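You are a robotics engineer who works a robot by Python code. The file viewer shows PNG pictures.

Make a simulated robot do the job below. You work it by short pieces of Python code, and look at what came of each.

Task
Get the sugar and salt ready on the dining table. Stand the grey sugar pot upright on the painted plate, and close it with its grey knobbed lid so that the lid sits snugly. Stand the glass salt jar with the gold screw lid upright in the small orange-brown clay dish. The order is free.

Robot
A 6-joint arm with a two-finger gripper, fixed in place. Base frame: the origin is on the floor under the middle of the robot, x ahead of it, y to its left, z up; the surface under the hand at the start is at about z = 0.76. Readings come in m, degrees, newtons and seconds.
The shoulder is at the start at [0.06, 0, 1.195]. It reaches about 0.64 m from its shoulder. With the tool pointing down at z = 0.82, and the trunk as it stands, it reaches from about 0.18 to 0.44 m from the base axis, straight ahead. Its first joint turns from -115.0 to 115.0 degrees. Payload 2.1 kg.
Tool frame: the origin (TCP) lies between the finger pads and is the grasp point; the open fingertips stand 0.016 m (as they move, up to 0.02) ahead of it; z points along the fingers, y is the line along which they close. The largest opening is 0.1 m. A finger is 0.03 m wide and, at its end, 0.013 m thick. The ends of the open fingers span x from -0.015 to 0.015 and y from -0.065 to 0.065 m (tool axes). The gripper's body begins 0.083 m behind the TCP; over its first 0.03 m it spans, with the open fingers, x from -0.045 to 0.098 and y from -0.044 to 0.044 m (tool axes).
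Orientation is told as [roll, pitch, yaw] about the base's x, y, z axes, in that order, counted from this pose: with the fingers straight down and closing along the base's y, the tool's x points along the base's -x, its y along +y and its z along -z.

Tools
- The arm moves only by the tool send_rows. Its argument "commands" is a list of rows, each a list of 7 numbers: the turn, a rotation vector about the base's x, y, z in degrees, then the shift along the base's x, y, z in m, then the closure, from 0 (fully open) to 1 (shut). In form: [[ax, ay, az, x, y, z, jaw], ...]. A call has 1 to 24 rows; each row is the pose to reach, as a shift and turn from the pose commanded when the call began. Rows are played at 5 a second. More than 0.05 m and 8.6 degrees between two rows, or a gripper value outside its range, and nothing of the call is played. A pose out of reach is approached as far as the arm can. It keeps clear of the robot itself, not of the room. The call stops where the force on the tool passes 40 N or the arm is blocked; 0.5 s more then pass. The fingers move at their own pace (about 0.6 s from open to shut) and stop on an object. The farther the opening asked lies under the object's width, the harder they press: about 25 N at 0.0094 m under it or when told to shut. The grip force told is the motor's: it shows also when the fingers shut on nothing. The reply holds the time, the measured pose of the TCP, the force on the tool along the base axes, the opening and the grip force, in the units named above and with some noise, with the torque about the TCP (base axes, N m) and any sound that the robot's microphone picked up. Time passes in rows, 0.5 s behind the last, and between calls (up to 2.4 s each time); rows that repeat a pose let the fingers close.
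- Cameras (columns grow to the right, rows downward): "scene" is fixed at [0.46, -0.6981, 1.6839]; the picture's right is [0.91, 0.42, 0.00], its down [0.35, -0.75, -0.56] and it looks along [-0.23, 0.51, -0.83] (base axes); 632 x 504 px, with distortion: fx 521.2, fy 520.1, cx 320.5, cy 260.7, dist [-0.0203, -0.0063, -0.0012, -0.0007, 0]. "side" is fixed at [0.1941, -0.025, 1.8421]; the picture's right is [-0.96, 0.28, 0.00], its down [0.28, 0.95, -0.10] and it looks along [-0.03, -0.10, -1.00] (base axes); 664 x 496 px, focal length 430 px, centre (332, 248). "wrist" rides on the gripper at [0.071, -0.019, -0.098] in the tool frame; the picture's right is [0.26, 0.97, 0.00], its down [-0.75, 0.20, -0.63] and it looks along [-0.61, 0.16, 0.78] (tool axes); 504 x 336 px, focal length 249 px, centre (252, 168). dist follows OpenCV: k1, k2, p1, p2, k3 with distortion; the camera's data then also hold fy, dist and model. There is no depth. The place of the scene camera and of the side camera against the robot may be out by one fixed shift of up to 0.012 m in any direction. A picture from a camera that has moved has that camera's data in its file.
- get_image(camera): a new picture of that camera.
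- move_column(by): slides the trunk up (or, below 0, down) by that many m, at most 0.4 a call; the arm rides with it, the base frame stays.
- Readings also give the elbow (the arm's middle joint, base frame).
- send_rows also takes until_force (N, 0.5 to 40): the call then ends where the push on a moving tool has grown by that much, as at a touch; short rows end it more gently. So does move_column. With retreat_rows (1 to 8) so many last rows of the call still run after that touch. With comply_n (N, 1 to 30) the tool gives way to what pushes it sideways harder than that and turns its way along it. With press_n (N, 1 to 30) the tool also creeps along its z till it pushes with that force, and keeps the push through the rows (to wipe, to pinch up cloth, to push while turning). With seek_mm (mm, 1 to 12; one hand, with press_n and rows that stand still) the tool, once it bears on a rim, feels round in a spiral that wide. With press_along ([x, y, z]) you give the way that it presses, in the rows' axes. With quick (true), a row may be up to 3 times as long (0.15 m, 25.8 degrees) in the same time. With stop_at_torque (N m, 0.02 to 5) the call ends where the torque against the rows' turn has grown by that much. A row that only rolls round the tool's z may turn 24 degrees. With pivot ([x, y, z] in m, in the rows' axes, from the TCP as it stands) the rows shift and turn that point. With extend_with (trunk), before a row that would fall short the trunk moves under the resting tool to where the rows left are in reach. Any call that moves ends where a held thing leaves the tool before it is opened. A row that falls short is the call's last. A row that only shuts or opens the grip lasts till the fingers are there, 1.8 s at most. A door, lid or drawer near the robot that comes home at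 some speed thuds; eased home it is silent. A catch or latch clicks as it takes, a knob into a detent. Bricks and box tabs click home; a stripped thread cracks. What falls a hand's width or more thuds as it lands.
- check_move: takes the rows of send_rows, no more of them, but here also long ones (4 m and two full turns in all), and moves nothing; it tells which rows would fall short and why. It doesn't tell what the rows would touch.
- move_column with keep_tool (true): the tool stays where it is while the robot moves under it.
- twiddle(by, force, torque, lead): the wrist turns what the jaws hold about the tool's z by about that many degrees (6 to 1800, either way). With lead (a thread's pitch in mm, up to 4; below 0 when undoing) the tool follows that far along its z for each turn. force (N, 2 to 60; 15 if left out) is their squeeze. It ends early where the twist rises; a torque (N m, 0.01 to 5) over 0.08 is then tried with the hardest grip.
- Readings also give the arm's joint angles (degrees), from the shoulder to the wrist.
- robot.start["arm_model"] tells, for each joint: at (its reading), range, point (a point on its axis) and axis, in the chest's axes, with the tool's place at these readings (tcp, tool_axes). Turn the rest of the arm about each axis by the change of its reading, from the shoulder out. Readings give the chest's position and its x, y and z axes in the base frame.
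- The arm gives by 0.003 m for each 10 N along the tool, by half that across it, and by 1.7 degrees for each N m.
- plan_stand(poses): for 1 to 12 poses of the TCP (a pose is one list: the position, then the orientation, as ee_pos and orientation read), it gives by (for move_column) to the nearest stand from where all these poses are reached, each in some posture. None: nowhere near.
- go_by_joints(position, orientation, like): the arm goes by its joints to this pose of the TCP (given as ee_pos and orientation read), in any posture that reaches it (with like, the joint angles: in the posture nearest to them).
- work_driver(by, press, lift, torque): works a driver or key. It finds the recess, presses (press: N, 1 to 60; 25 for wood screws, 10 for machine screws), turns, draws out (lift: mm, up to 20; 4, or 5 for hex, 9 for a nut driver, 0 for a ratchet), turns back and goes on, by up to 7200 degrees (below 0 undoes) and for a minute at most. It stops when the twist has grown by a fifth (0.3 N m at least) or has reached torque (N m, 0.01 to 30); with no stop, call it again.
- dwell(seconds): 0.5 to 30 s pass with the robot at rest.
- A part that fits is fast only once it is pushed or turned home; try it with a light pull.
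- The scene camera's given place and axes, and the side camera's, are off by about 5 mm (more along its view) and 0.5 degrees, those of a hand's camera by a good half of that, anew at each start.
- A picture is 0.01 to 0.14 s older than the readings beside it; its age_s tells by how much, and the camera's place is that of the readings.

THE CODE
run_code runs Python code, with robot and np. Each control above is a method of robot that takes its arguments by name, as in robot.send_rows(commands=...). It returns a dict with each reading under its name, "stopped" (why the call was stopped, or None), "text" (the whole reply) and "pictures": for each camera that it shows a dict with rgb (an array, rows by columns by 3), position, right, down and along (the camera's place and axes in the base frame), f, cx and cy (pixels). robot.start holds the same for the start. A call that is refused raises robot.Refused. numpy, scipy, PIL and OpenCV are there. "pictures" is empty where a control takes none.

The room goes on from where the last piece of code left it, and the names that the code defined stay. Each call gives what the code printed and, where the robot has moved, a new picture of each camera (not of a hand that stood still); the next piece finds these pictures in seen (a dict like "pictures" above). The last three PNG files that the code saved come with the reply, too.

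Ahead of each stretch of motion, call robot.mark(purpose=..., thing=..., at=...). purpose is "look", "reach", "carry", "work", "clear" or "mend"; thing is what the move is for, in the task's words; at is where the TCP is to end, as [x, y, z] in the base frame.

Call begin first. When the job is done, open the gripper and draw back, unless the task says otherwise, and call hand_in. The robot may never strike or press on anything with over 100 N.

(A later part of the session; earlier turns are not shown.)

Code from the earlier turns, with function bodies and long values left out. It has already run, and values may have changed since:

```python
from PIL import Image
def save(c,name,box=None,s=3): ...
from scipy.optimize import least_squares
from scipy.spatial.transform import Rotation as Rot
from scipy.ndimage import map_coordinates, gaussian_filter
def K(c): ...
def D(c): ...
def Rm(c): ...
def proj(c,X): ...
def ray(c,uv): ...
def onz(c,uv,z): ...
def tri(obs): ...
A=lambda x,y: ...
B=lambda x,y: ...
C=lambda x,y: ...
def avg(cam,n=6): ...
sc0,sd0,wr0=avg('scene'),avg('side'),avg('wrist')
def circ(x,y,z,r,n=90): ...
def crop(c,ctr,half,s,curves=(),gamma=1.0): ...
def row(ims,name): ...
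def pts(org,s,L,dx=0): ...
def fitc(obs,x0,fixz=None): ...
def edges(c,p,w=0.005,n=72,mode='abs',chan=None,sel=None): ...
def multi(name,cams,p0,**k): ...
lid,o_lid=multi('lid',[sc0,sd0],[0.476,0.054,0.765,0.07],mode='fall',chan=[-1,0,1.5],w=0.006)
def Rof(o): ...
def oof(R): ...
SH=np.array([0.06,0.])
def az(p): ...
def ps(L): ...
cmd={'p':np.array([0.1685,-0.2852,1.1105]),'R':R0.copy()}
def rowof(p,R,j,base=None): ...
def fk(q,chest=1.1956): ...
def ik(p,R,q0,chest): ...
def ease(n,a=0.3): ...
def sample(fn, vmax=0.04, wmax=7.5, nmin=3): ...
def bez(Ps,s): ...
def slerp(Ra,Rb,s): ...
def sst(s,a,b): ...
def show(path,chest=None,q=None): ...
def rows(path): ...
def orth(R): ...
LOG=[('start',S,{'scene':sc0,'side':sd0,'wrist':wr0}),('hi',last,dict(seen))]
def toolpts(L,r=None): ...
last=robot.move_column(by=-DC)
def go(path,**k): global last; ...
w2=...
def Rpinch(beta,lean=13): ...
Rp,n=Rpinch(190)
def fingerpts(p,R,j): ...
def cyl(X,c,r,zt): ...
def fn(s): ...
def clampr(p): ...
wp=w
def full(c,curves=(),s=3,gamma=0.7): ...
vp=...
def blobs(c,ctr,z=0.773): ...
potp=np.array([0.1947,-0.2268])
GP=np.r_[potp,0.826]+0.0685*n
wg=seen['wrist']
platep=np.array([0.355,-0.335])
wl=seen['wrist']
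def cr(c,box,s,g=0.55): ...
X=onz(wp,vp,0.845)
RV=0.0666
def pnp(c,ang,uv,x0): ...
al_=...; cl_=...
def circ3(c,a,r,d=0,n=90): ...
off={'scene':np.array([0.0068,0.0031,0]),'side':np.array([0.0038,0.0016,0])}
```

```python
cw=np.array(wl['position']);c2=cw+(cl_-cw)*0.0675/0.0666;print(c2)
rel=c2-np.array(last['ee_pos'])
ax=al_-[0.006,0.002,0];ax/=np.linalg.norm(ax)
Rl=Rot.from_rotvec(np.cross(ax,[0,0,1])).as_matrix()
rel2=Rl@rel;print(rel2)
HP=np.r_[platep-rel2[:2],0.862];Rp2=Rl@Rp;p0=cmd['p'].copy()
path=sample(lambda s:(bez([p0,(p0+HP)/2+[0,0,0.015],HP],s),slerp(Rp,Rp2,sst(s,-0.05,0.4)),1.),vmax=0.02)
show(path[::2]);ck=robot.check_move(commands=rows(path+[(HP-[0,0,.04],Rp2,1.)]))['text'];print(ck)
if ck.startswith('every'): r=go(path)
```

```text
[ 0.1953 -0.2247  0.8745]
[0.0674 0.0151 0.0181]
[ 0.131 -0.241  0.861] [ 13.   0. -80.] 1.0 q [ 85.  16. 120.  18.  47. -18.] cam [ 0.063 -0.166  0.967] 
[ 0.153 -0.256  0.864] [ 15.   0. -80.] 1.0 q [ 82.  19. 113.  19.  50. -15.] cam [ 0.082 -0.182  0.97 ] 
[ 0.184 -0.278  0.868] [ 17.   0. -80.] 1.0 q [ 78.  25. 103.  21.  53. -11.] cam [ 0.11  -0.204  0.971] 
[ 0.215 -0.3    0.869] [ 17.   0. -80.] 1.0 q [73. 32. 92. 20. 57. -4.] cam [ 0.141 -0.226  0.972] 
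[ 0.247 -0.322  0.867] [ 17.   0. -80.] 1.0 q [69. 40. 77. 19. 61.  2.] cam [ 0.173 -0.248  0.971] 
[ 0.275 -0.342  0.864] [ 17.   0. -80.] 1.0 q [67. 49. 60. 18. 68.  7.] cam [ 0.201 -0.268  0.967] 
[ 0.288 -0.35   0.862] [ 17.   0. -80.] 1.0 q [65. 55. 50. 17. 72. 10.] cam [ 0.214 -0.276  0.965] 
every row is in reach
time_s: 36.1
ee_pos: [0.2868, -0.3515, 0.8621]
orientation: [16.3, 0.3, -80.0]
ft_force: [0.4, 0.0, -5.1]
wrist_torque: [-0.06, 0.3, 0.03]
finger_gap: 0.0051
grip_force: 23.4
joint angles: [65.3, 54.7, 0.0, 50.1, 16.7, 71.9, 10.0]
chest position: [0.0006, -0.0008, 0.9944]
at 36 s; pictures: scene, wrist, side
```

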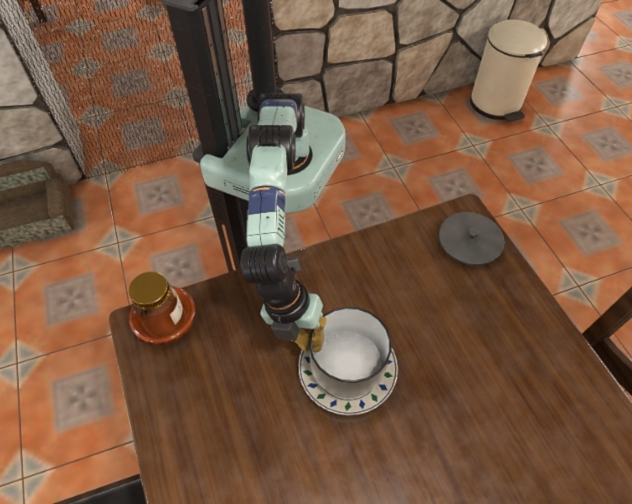

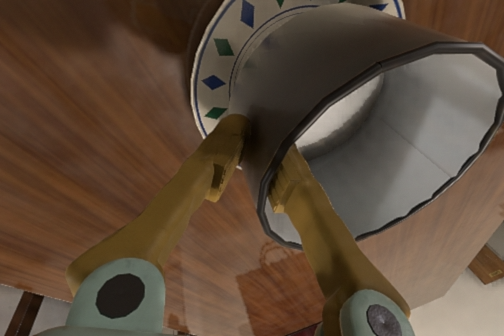

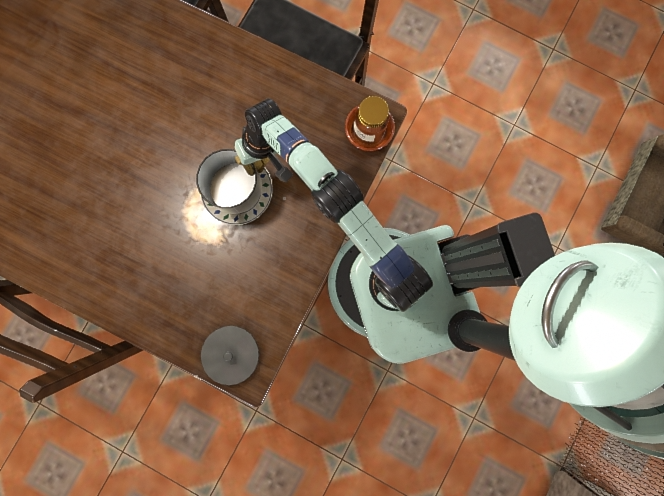

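```python
LOG.append(('overplate',last,dict(seen)))
def ridge(c,p,w=0.005,n=72,sel=None):
    im=np.asarray(c['rgb'],float).mean(2);out=[];rs=np.linspace(-w,w,41)
    for t in np.linspace(0,2*np.pi,n,endpoint=False):
        if sel is not None and not sel(np.degrees(t)): continue
        uv=proj(c,np.c_[p[0]+(p[3]+rs)*np.cos(t),p[1]+(p[3]+rs)*np.sin(t),np.full(41,p[2])])
        if uv.min()<2 or uv[:,0].max()>im.shape[1]-2 or uv[:,1].max()>im.shape[0]-2: continue
        v=map_coordinates(im,[uv[:,1]-.5,uv[:,0]-.5],order=3);v=gaussian_filter(v,2,mode='nearest');i=np.argmin(v)
        if 2<i<38: out.append(uv[i])
    return np.array(out)
for nm,c,d in(('scene',sc0,(0.348,-0.335)),('side',sd0,(0.352,-0.338))):
    e=ridge(c,[*d,0.768,0.059],w=0.004);print(nm,'ring',[fitc([(c,e)],[*d,z,0.059],z) for z in(0.763,0.767)])
    e=edges(c,[0.349,-0.337,0.777,0.092],mode='fall',w=0.003);print(nm,'edge',[fitc([(c,e)],[*d,z,0.09],z) for z in(0.774,0.779)])
    q=np.r_[platep-off[nm][:2],0.88,0.0675];e=ridge(seen[nm],q,sel=lambda a:a<150 or a>240);print(nm,'pot',fitc([(seen[nm],e)],q,0.88))
w=seen['wrist'];pc=np.array(last['ee_pos'])+rel2;print(pc)
Image.fromarray(full(w,[circ(*pc,0.0675),circ(*platep,0.777,0.092),circ(*platep,0.766,0.059)],gamma=0.6)).save('a.png')
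row([crop(seen[k],[*platep,0.82],60,7,[circ(*(pc-off[k]),0.0675),circ(*(platep-off[k][:2]),0.777,0.092)],gamma=.7) for k in off],'b.png')
```

```text
scene ring [(array([ 0.3488, -0.3373,  0.763 ,  0.0599]), np.float64(0.49593145682930173)), (array([ 0.3493, -0.3388,  0.767 ,  0.0596]), np.float64(0.4937587278869131))]
scene edge [(array([ 0.3487, -0.3364,  0.774 ,  0.092 ]), np.float64(0.31477333098549765)), (array([ 0.3493, -0.3384,  0.779 ,  0.0915]), np.float64(0.3130380545170193))]
scene pot (array([ 0.3483, -0.3394,  0.88  ,  0.0682]), np.float64(0.612044054193573))
side ring [(array([ 0.3534, -0.338 ,  0.763 ,  0.0597]), np.float64(0.4372905489808036)), (array([ 0.3528, -0.3368,  0.767 ,  0.0595]), np.float64(0.4356675205947034))]
side edge [(array([ 0.3499, -0.3383,  0.774 ,  0.0903]), np.float64(1.1432285399543003)), (array([ 0.3492, -0.3368,  0.779 ,  0.0899]), np.float64(1.1377531097442397))]
side pot (array([ 0.3521, -0.3376,  0.88  ,  0.0677]), np.float64(0.6848344926795928))
[ 0.3542 -0.3364  0.8802]
crop origin 292 296 scale 7
crop origin 172 126 scale 7
at 36 s; pictures: a.png, b.png
```

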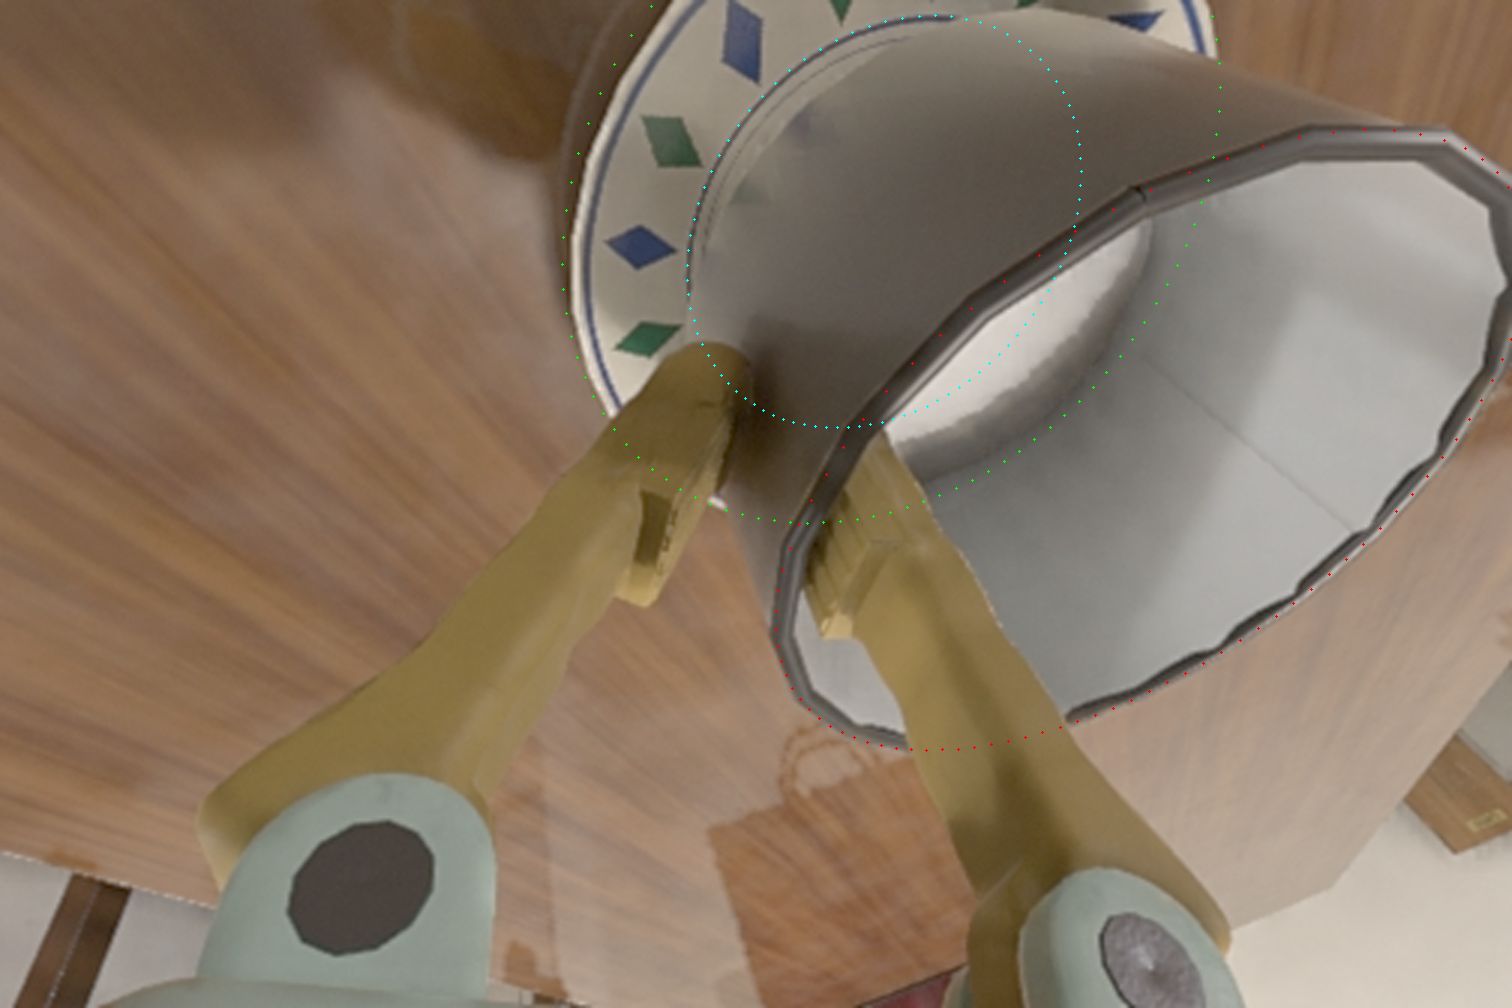

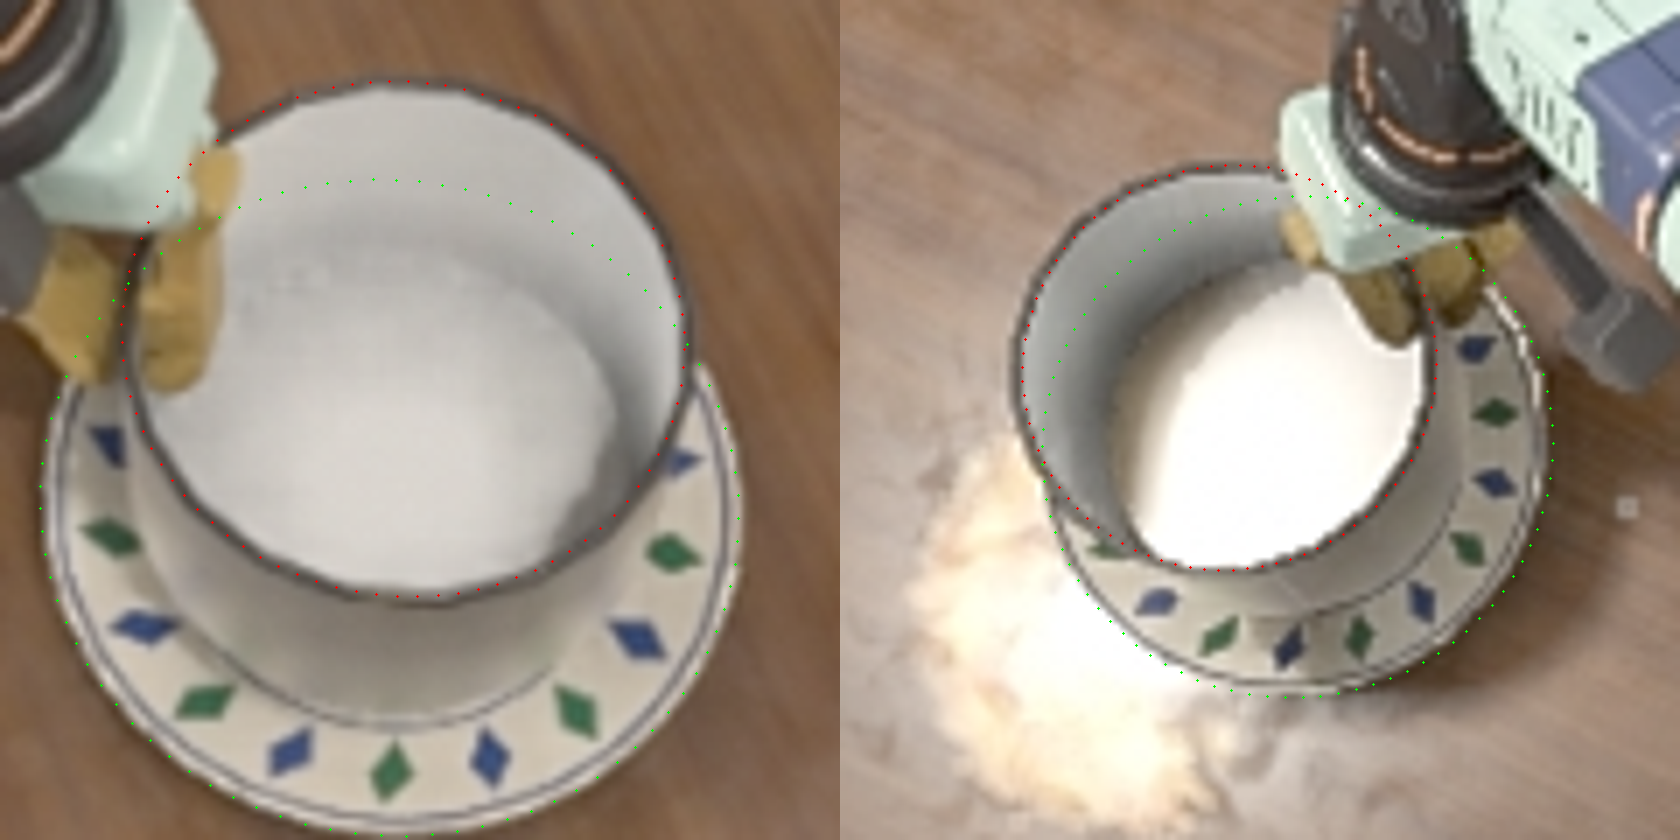

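```python
p0=cmd['p'].copy()+[0.0008,0.001,0]
path=[(np.r_[p0[:2],z],Rp2,1.) for z in(0.858,0.853,0.848,0.844,0.841,0.838,0.836,0.834,0.832,0.830,0.828,0.826)]
r=go(path,until_force=5)
```

```text
time_s: 38.3
ee_pos: [0.2876, -0.3493, 0.838]
orientation: [16.6, 0.1, -79.9]
ft_force: [0.4, 0.0, -2.7]
wrist_torque: [-0.05, 0.27, 0.01]
finger_gap: 0.0052
grip_force: 23.9
joint angles: [65.4, 55.9, 0.0, 54.6, 17.7, 66.2, 7.9]
chest position: [0.0004, -0.0005, 0.9944]
stopped in row 9: the force on the tool changed by as much as was asked; the commanded pose now lies on the row's line, as far along as the tool got
at 38 s; pictures: scene, wrist, side
```

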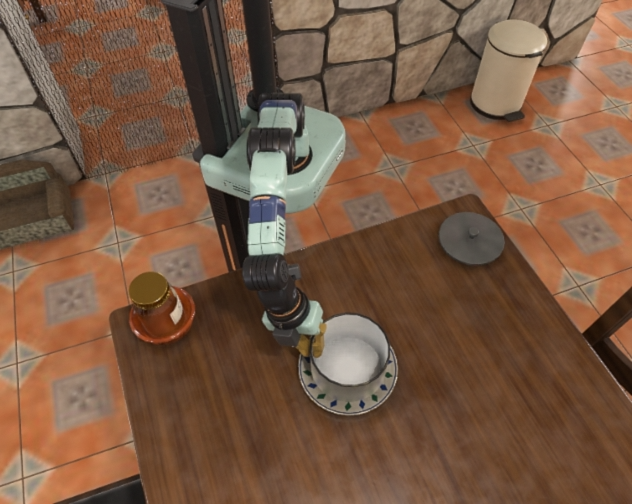

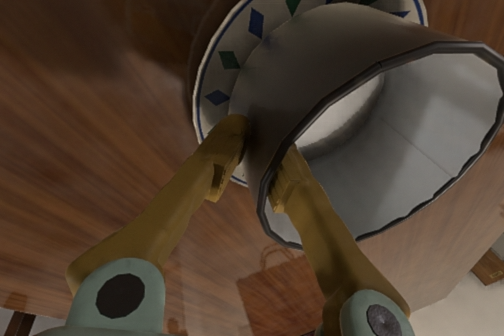

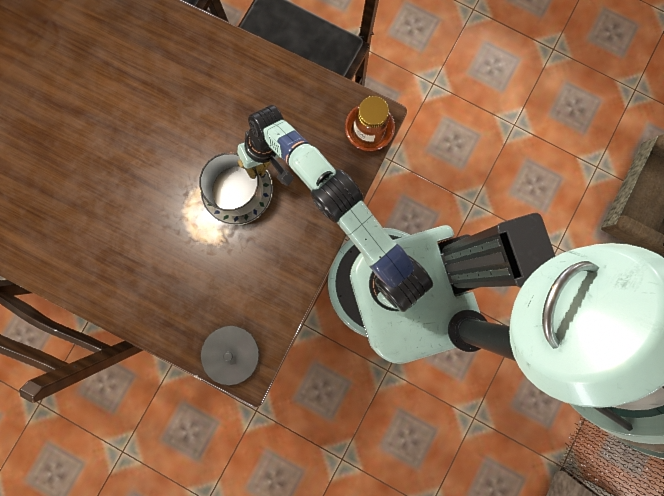

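```python
cmd['p'],cmd['R']=np.r_[p0[:2],last['ee_pos'][2]],Rp2
robot.mark(purpose='clear',thing='grey sugar pot, standing on the plate',at=list(map(float,cmd['p'])))
q=cmd['p']-[0,0,0.0006]
r=go([(q,Rp2,j) for j in(0.9,0.78,0.65)])
lidp=np.array([0.481,0.056]);TL=17
ul=np.r_[(lidp-SH)/np.linalg.norm(lidp-SH),0];RL=Rof([0,-TL,az(lidp)])
prel=np.r_[lidp,0.845]-0.015*ul;p0=cmd['p'].copy()
def fn(s):
    return bez([p0,p0+[0,0,0.085],p0+[0.0,0.02,0.10],prel+[-0.02,-0.14,0.07],prel+[0,0,0.04],prel],s),slerp(Rp2,RL,sst(s,0.12,0.95)),0.65-0.15*sst(s,0.4,0.7)
path=sample(fn,vmax=0.034);show(path)
def rimclear(X,c,zr): return np.min(np.hypot(np.hypot(X[:,0]-c[0],X[:,1]-c[1])-0.0675,np.maximum(0,X[:,2]-zr)))
print([round(float(rimclear(fingerpts(*x),platep,0.858)),3) for x in path])
print(robot.check_move(commands=rows(path))['text'])
```

```text
time_s: 40.0
ee_pos: [0.2869, -0.3482, 0.8381]
orientation: [16.5, 0.1, -79.9]
ft_force: [-0.1, 0.8, -0.4]
mean force: [0.18, 0.38, 0.09]
wrist_torque: [0.0, 0.01, -0.01]
finger_gap: 0.0346
grip_force: 0.0
joint angles: [65.4, 55.6, 0.0, 55.4, 17.6, 65.8, 7.8]
chest position: [0.0001, -0.0003, 0.9944]
[ 0.288 -0.349  0.842] [ 17.   0. -80.] 0.65 q [65. 56. 54. 18. 67.  8.] cam [ 0.214 -0.275  0.946] 
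[ 0.288 -0.349  0.855] [ 17.   0. -80.] 0.65 q [65. 55. 53. 17. 70.  9.] cam [ 0.214 -0.275  0.958] 
[ 0.29  -0.345  0.875] [ 17.   0. -80.] 0.65 q [65. 52. 51. 17. 73. 11.] cam [ 0.216 -0.271  0.978] 
[ 0.296 -0.331  0.895] [ 17.  -0. -78.] 0.65 q [63. 48. 55. 17. 74. 11.] cam [ 0.22  -0.259  0.998] 
[ 0.309 -0.307  0.907] [ 16.  -2. -73.] 0.65 q [60. 41. 63. 17. 71.  8.] cam [ 0.225 -0.239  1.008] 
[ 0.323 -0.28   0.913] [ 16.  -4. -66.] 0.65 q [55. 36. 71. 16. 67.  4.] cam [ 0.231 -0.219  1.01 ] 
[ 0.337 -0.252  0.915] [ 15.  -6. -59.] 0.65 q [51. 32. 78. 16. 63.  1.] cam [ 0.238 -0.199  1.01 ] 
[ 0.352 -0.224  0.916] [ 15.  -8. -52.] 0.64 q [46. 28. 83. 16. 60. -1.] cam [ 0.246 -0.179  1.008] 
[ 0.366 -0.195  0.914] [ 13. -10. -45.] 0.62 q [40. 26. 88. 15. 56. -3.] cam [ 0.255 -0.16   1.005] 
[ 0.38  -0.166  0.912] [ 12. -11. -38.] 0.59 q [34. 24. 91. 14. 53. -4.] cam [ 0.265 -0.141  1.001] 
[ 0.394 -0.137  0.909] [ 11. -13. -32.] 0.56 q [28. 24. 93. 13. 51. -5.] cam [ 0.276 -0.122  0.996] 
[ 0.407 -0.108  0.905] [  9. -14. -25.] 0.53 q [22. 24. 94. 11. 49. -5.] cam [ 0.288 -0.103  0.991] 
[ 0.42  -0.078  0.9  ] [  7. -15. -18.] 0.51 q [16. 25. 94.  9. 47. -5.] cam [ 0.3   -0.084  0.986] 
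[ 0.432 -0.049  0.895] [  6. -16. -12.] 0.5 q [11. 26. 93.  7. 45. -4.] cam [ 0.313 -0.065  0.98 ] 
[ 0.444 -0.02   0.888] [  4. -16.  -5.] 0.5 q [ 5. 29. 91.  5. 44. -4.] cam [ 0.326 -0.045  0.973] 
[0.453 0.007 0.88 ] [  2. -17.   1.] 0.5 q [ 0. 32. 88.  3. 43. -3.] cam [ 0.338 -0.026  0.965] 
[0.46 0.03 0.87] [  1. -17.   5.] 0.5 q [-4. 35. 86.  2. 42. -2.] cam [ 0.347 -0.01   0.956] 
[0.465 0.046 0.86 ] [  0. -17.   7.] 0.5 q [-6. 37. 85.  1. 41. -1.] cam [0.353 0.003 0.945] 
[0.466 0.053 0.85 ] [  0. -17.   8.] 0.5 q [-7. 39. 85.  0. 40. -0.] cam [0.355 0.01  0.935] 
[0.466 0.054 0.845] [  0. -17.   8.] 0.5 q [-8. 39. 85. -0. 39. -0.] cam [0.355 0.011 0.931] 
[0.012, 0.012, 0.01, 0.015, 0.024, 0.029, 0.033, 0.037, 0.052, 0.074, 0.101, 0.131, 0.161, 0.19, 0.219, 0.246, 0.268, 0.284, 0.29, 0.29]
every row is in reach
at 40 s; pictures: scene, wrist, side
```

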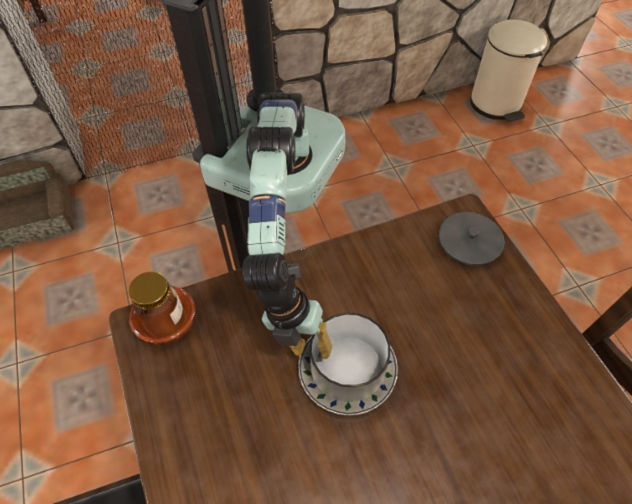

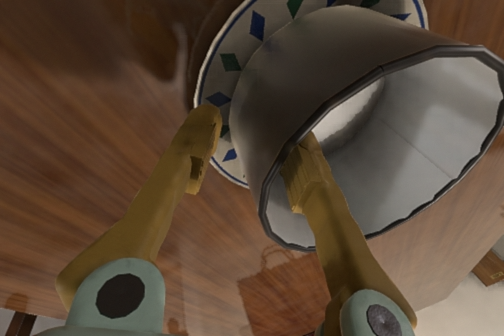

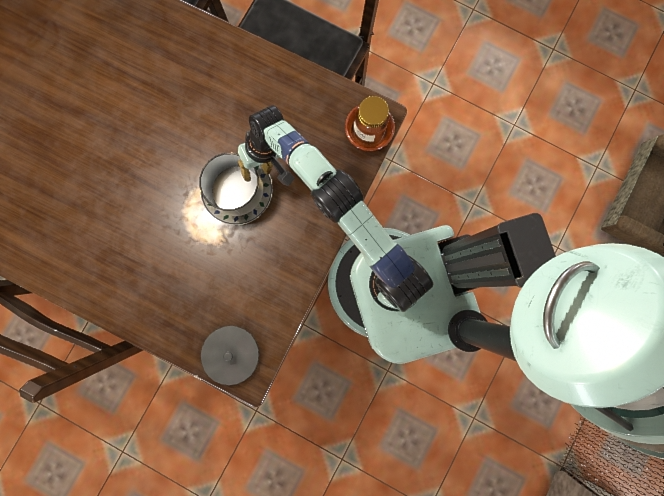

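```python
LOG.append(('potdown',last,dict(seen)));wd=seen['wrist']
row([cr(wd,(214,0,504,270),5)],'a.png')
robot.mark(purpose='reach',thing='grey knobbed lid',at=[float(lidp[0]),float(lidp[1]),0.797])
r=go(path)
```

```text
time_s: 44.3
ee_pos: [0.4657, 0.0559, 0.8462]
orientation: [-0.1, -17.0, 7.3]
ft_force: [-0.1, 0.8, 0.3]
wrist_torque: [-0.01, 0.01, 0.02]
finger_gap: 0.0502
grip_force: 0.0
joint angles: [-7.8, 39.0, 0.0, 85.5, -0.3, 38.5, 0.6]
chest position: [0.0001, -0.0002, 0.9944]
at 44 s; pictures: scene, wrist, side, a.png
```

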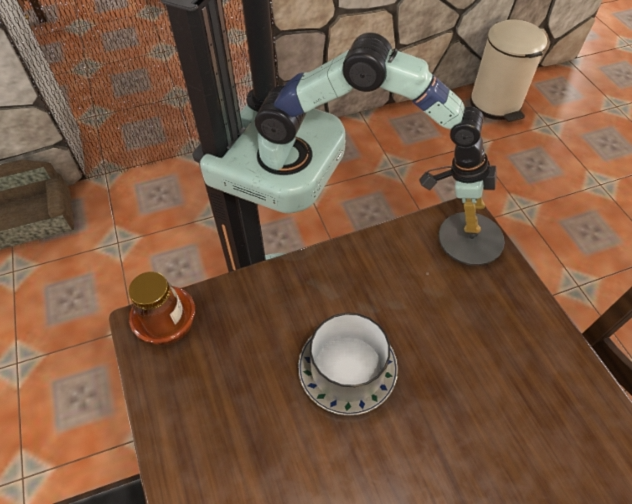

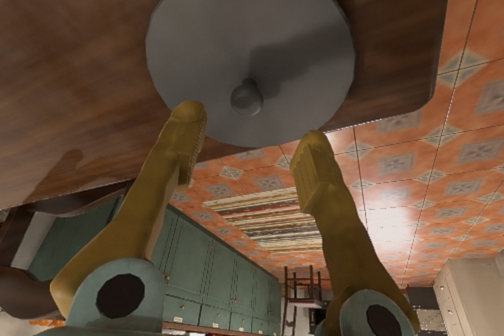

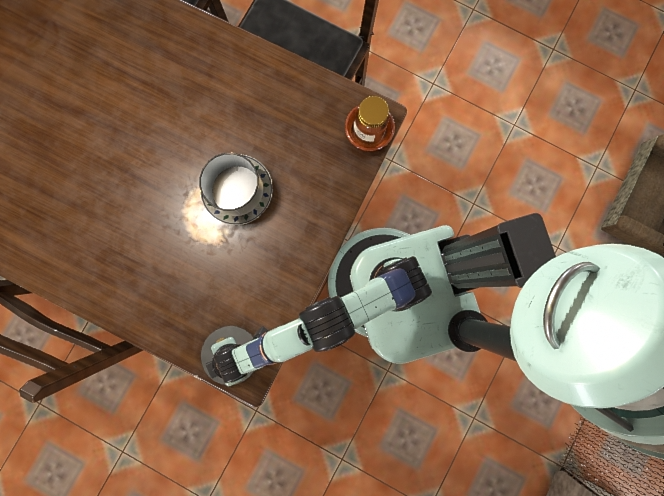

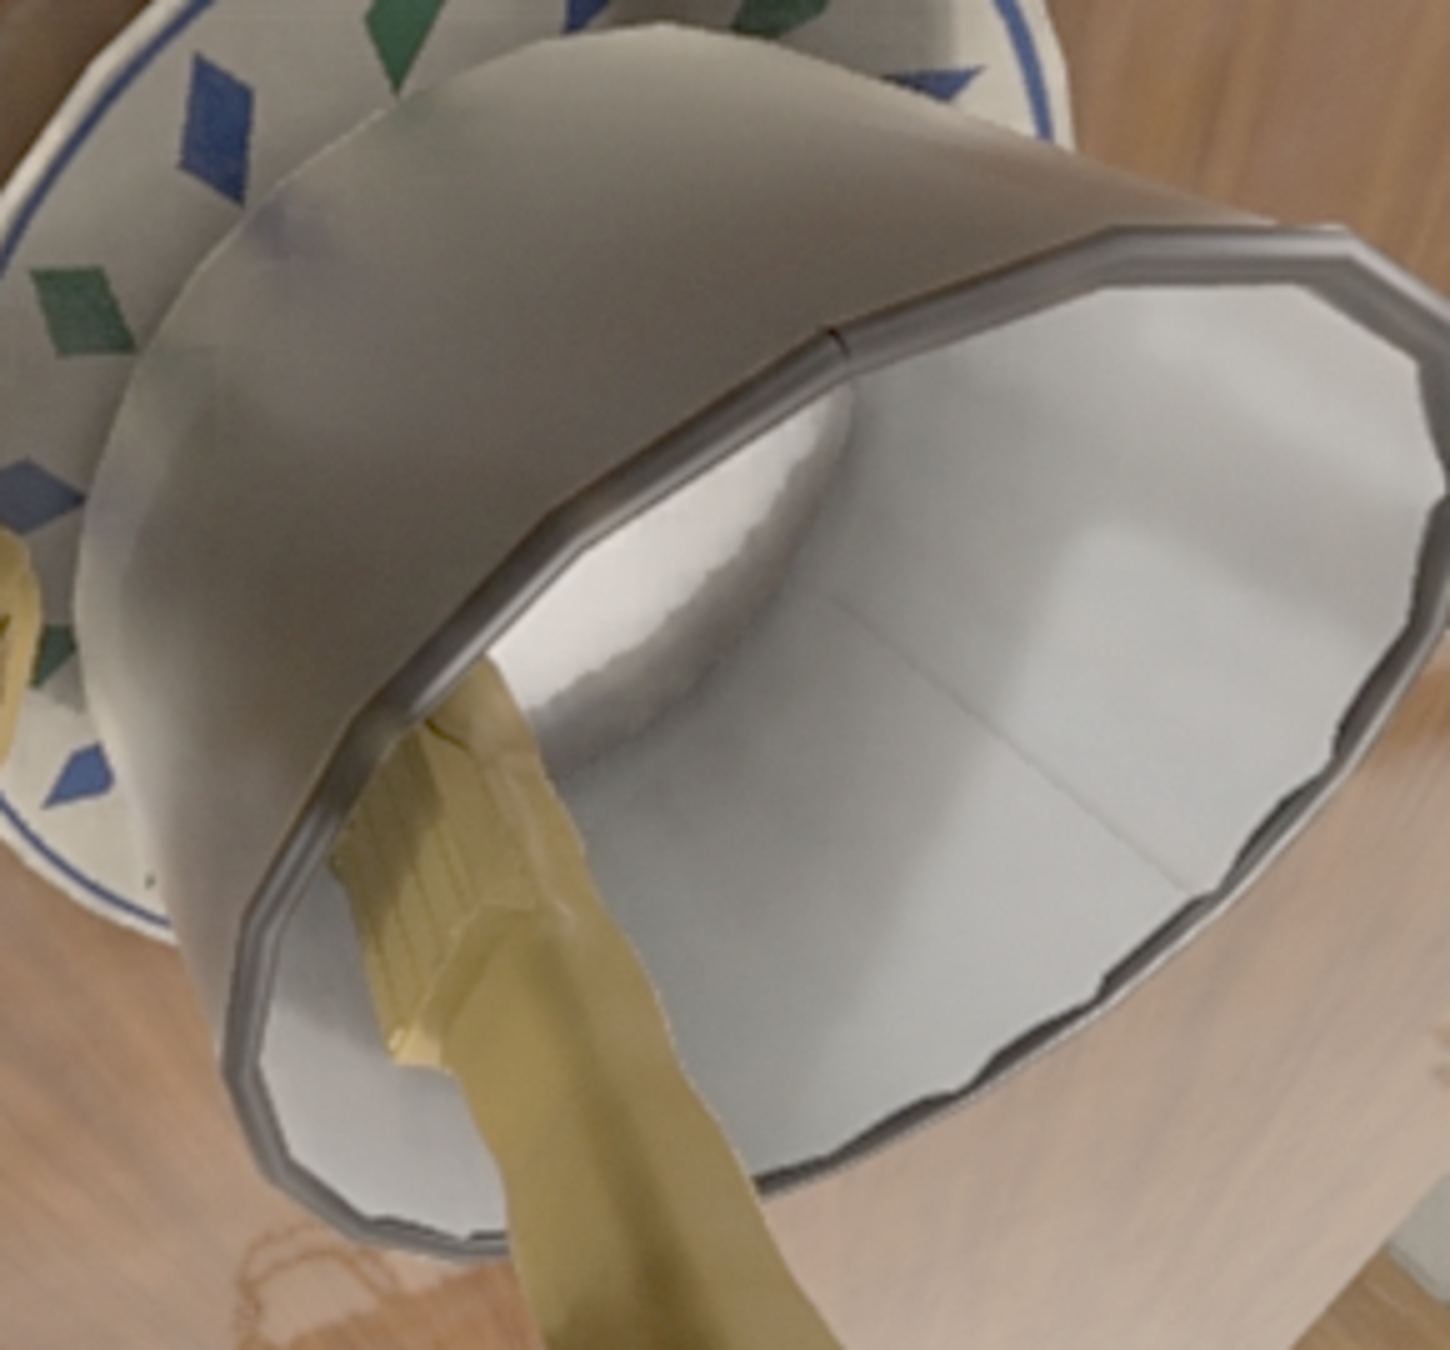

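```python
LOG.append(('prelid',last,dict(seen)));wk=seen['wrist'];V_open=dict(seen)
RV=0.0675
potc,pota=pnp(wd,[134,116,98,80,26,8,-10,-28,-46,152,170,188,206,224,242,260],pts((214,0),5,[(843,352),(1110,253),(1322,258),(1440,345),(1340,765),(1220,897),(1095,1003),(965,1092),(835,1165),(567,526),(375,735),(260,928),(241,1073),(277,1175),(365,1230),(468,1250)]),[*platep,.855])
fit_pot={}
for nm in off:
    q=np.r_[platep-off[nm][:2],0.8555,0.0675];e=ridge(seen[nm],q);fit_pot[nm]=fitc([(seen[nm],e)],q,0.8555);print(nm,'pot',fit_pot[nm])
Image.fromarray(cr(wk,(130,0,380,170),6,0.6)).save('a.png')
Image.fromarray(cr(wk,(215,60,280,125),14,0.5)).save('b.png')
for z in(0.764,0.767,0.77,0.773):
    e=edges(wk,[*lidp,0.769,0.071],mode='fall',chan=[-1,0,1.5],w=0.006,sel=lambda a:True)
    print(fitc([(wk,e)],[*lidp,z,0.071],z), fitc([o_lid[0]],lid,z)[0], fitc([o_lid[1]],lid,z)[0])
```

```text
rim ctr [ 0.3554 -0.3369  0.8557] axis [-0.0004  0.0091  1.    ] tilt 0.5 yaw 3.4 rms 0.96
scene pot (array([ 0.3487, -0.3378,  0.8555,  0.0682]), np.float64(0.6723960495603859))
side pot (array([ 0.3527, -0.3371,  0.8555,  0.0679]), np.float64(1.0113272293773774))
(array([0.4856, 0.0524, 0.764 , 0.0734]), np.float64(2.4051353391069643)) [0.4755 0.0574 0.764  0.0717] [0.4795 0.0551 0.764  0.071 ]
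(array([0.4834, 0.0518, 0.767 , 0.072 ]), np.float64(2.358043306690891)) [0.4754 0.055  0.767  0.0714] [0.4787 0.0548 0.767  0.0708]
(array([0.4812, 0.0513, 0.77  , 0.0706]), np.float64(2.310943304519708)) [0.4754 0.0525 0.77   0.0712] [0.4779 0.0546 0.77   0.0706]
(array([0.479 , 0.0507, 0.773 , 0.0692]), np.float64(2.263846754590254)) [0.4753 0.05   0.773  0.071 ] [0.4771 0.0544 0.773  0.0704]
at 44 s; pictures: a.png, b.png
```

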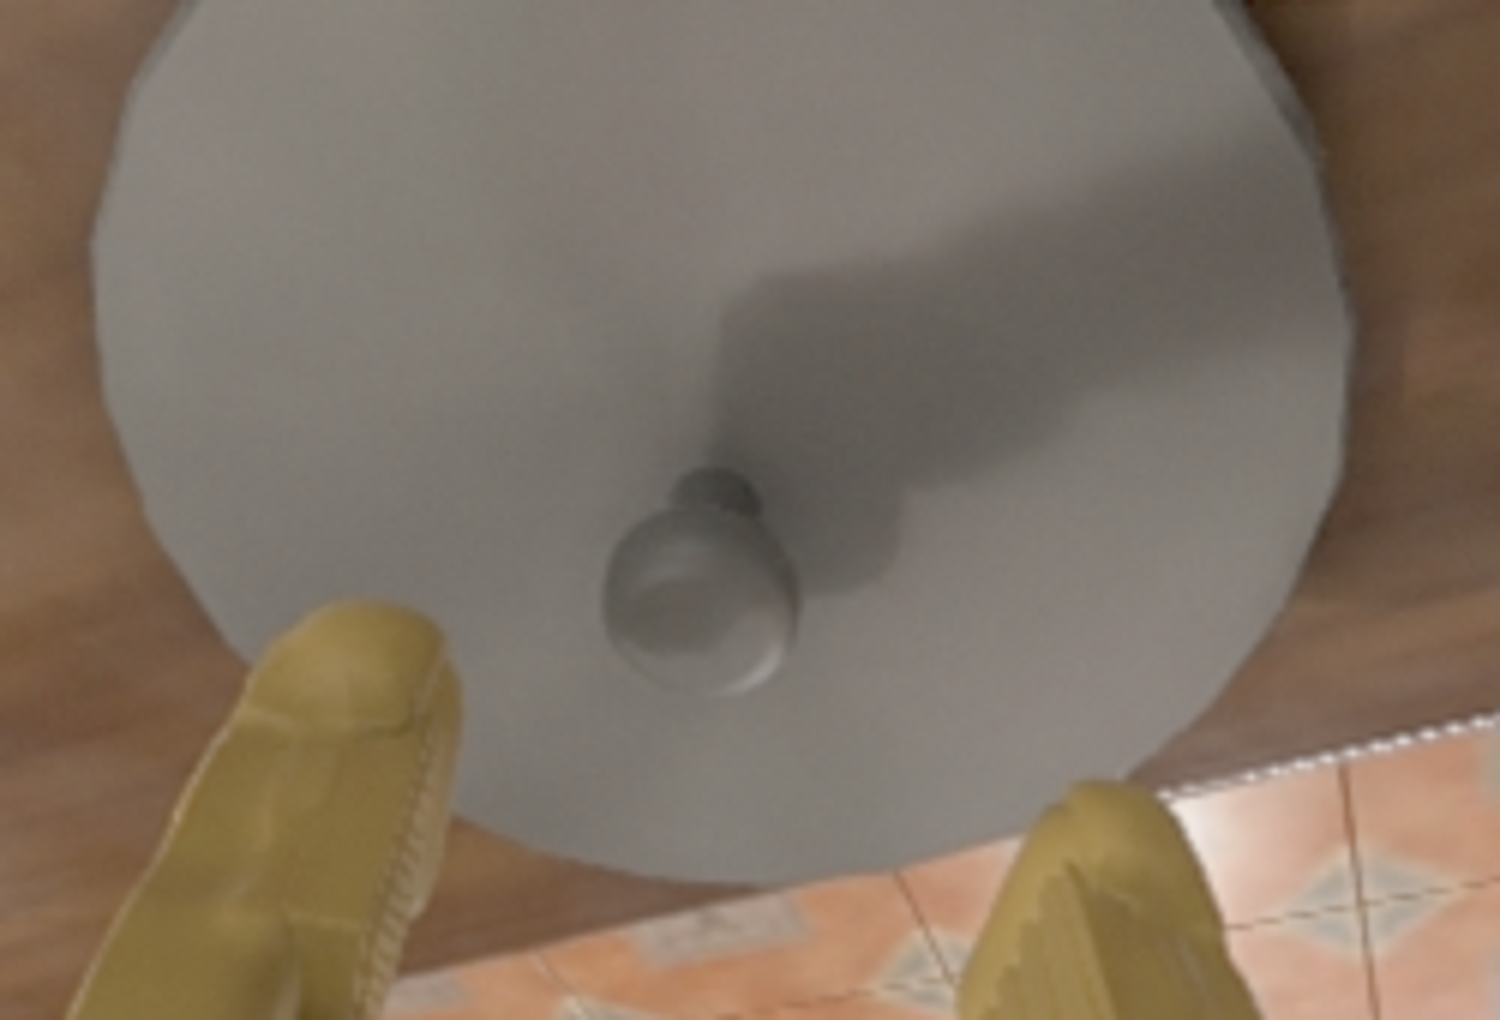

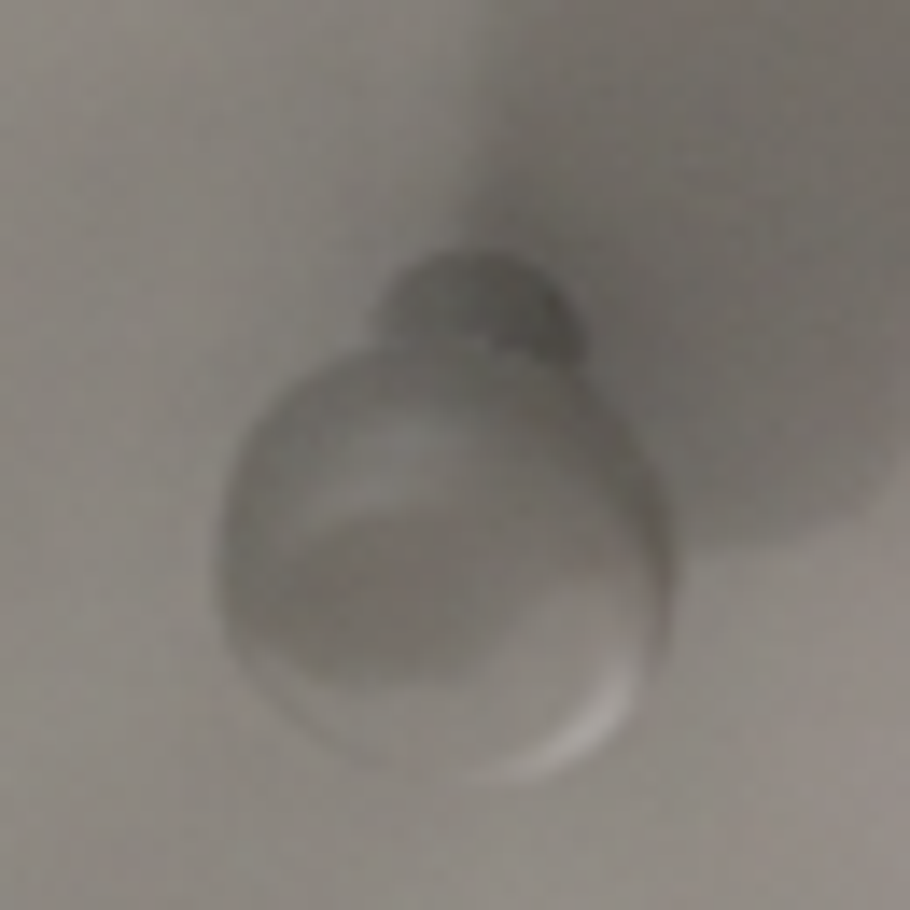

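```python
le=pts((130,0),6,[(135,95),(92,245),(105,395),(150,525),(222,640),(545,850),(660,876),(790,884),(905,868),(1010,838),(1140,770),(1210,708),(1288,605),(1338,480),(1353,325),(1318,160),(1228,15)])
for z in(0.764,0.767,0.769,0.771):print(fitc([(wk,le)],[*lidp,z,0.071],z))
lf=fitc([(wk,le)],[*lidp,z,0.071],0.769)[0]
def zon(c,uv,xy):
    d=ray(c,uv)[0];o=np.array(c['position']);t=(xy-o[:2])@d[:2]/(d[:2]@d[:2]);return o+t*d,t
for nm,p in(('stem base',(478,335)),('head mid',(445,565)),('head top',(437,615))):
    print(nm,zon(wk,pts((215,60),14,[p]),lf[:2]))
print(tri([(wk,pts((215,60),14,[(437,615)])[0]),(sc0,A(1122,153)),(sd0,B(231,1226))]))
row([crop(wk,[*lf[:2],0.785],35,14,[circ(*lf[:2],0.7735,0.0055),circ(*lf[:2],0.79,0.0113),circ(*lf[:2],0.794,0.009)],gamma=0.5)],'a.png')
```

```text
(array([0.4858, 0.0525, 0.764 , 0.0736]), np.float64(0.3515623716051614))
(array([0.4836, 0.0519, 0.767 , 0.0722]), np.float64(0.3447413361636488))
(array([0.4821, 0.0515, 0.769 , 0.0712]), np.float64(0.3401941674163089))
(array([0.4807, 0.0511, 0.771 , 0.0703]), np.float64(0.33564731933167335))
stem base (array([0.4821, 0.0515, 0.7688]), np.float64(0.18823428429244624))
head mid (array([0.4822, 0.0514, 0.7865]), np.float64(0.17450415427323054))
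head top (array([0.4822, 0.0513, 0.7901]), np.float64(0.1718004616353325))
(array([0.4761, 0.0515, 0.7956]), [array([ 2.9, -0.7]), array([ 0.7, -0.3]), array([-0.1, -1. ])])
crop origin 212 63 scale 14
at 44 s; pictures: a.png
```

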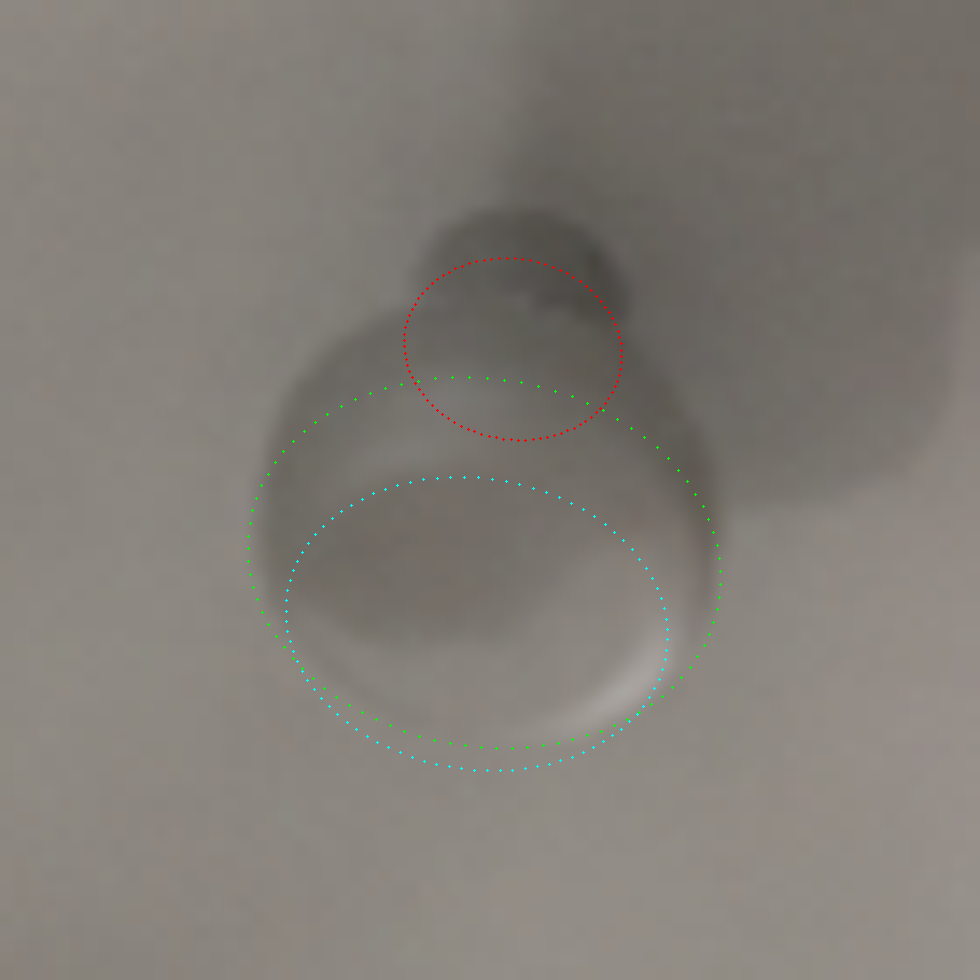

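```python
offs=[];Rs=[]
for nm,r_,V in LOG:
    if 'wrist' not in V: continue
    w=V['wrist'];Rt=Rof(r_['orientation']);o=(np.array(w['position'])-r_['ee_pos'])@Rt;offs.append(o);Rs.append(Rm(w)@Rt);print(nm,o,(Rm(w)@Rt)[2], (fk(r_['joint angles'],r_['chest position'][2])[0]-r_['ee_pos']))
wt=dict(f=249.1,cx=252,cy=168,position=np.mean(offs,0));M=orth(np.mean(Rs,0));wt.update(right=M[0],down=M[1],along=M[2])
def onx(uv,x):
    d=ray(wt,uv);o=wt['position'];return o+d*((x-o[0])/d[:,0])[:,None]
for x in(0.012,0.015,0.018): print(onx([[120.5,295.7],[383,322]],x))
# jar lid held: silhouette tangents
wt['rgb']=w2['rgb']
Rg_=Rof([0,-63,0]);cc=np.array([-0.004,0,0.0])
Image.fromarray(full(wt,[circ(cc[0],cc[1],z,0.035)@Rg_ for z in(0.0105,-0.0035)]+[np.array([[x,y,0.016] for x in np.linspace(-.015,.015,9) for y in(-0.035,0.035)])],gamma=0.6)).save('a.png')
cs=[toolpts([[x,y,0.02] for x in np.linspace(-.015,.015,7) for y in(-.039,-.025,.025,.039)])-off['scene'],toolpts([[0,0,z] for z in np.linspace(-.22,0,23)])-off['scene']]
row([crop(seen['scene'],toolpts([0,0,-.02])[0],55,9,cs,gamma=0.7)],'b.png')
```

```text
start [ 0.0705 -0.0199 -0.0986] [-0.6114  0.1622  0.7746] [ 0.     -0.0012  0.0015]
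hi [ 0.0701 -0.0188 -0.0995] [-0.6083  0.1619  0.7771] [-0.0005  0.0009  0.0024]
prejar [ 0.0716 -0.0196 -0.0983] [-0.608   0.1643  0.7769] [ 0.0001  0.0003 -0.0012]
gripjar [ 0.0706 -0.0204 -0.0983] [-0.607   0.1615  0.7781] [-0.0009  0.0002 -0.0009]
slip [ 0.0704 -0.019  -0.0979] [-0.6083  0.161   0.7773] [-0.0012 -0.0004 -0.0002]
prejar2 [ 0.0715 -0.019  -0.0994] [-0.6093  0.1615  0.7763] [ 0.      0.0006 -0.0003]
overdish [ 0.0705 -0.0186 -0.0993] [-0.6064  0.1657  0.7777] [ 0.0005  0.0007 -0.0002]
prepot [ 0.0711 -0.0177 -0.0988] [-0.6087  0.1635  0.7765] [0.     0.0002 0.0001]
grippot [ 0.0723 -0.0194 -0.0975] [-0.6101  0.1629  0.7753] [-0.0003  0.0007 -0.0003]
liftpot [ 0.0717 -0.0181 -0.099 ] [-0.6082  0.1608  0.7774] [-0.0001  0.001   0.0002]
overplate [ 0.0713 -0.0172 -0.0982] [-0.6083  0.1613  0.7771] [0.0004 0.0014 0.0005]
potdown [ 0.069  -0.0192 -0.0977] [-0.61    0.1613  0.7758] [-0.0003 -0.0009 -0.0001]
prelid [ 0.0714 -0.0216 -0.0978] [-0.6082  0.1649  0.7765] [-0.0012 -0.0012 -0.0007]
[[ 0.012  -0.0319 -0.0748]
 [ 0.012   0.0309 -0.0741]]
[[ 0.015  -0.0312 -0.076 ]
 [ 0.015   0.0283 -0.0754]]
[[ 0.018  -0.0306 -0.0772]
 [ 0.018   0.0258 -0.0766]]
crop origin 420 151 scale 9
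at 44 s; pictures: a.png, b.png
```

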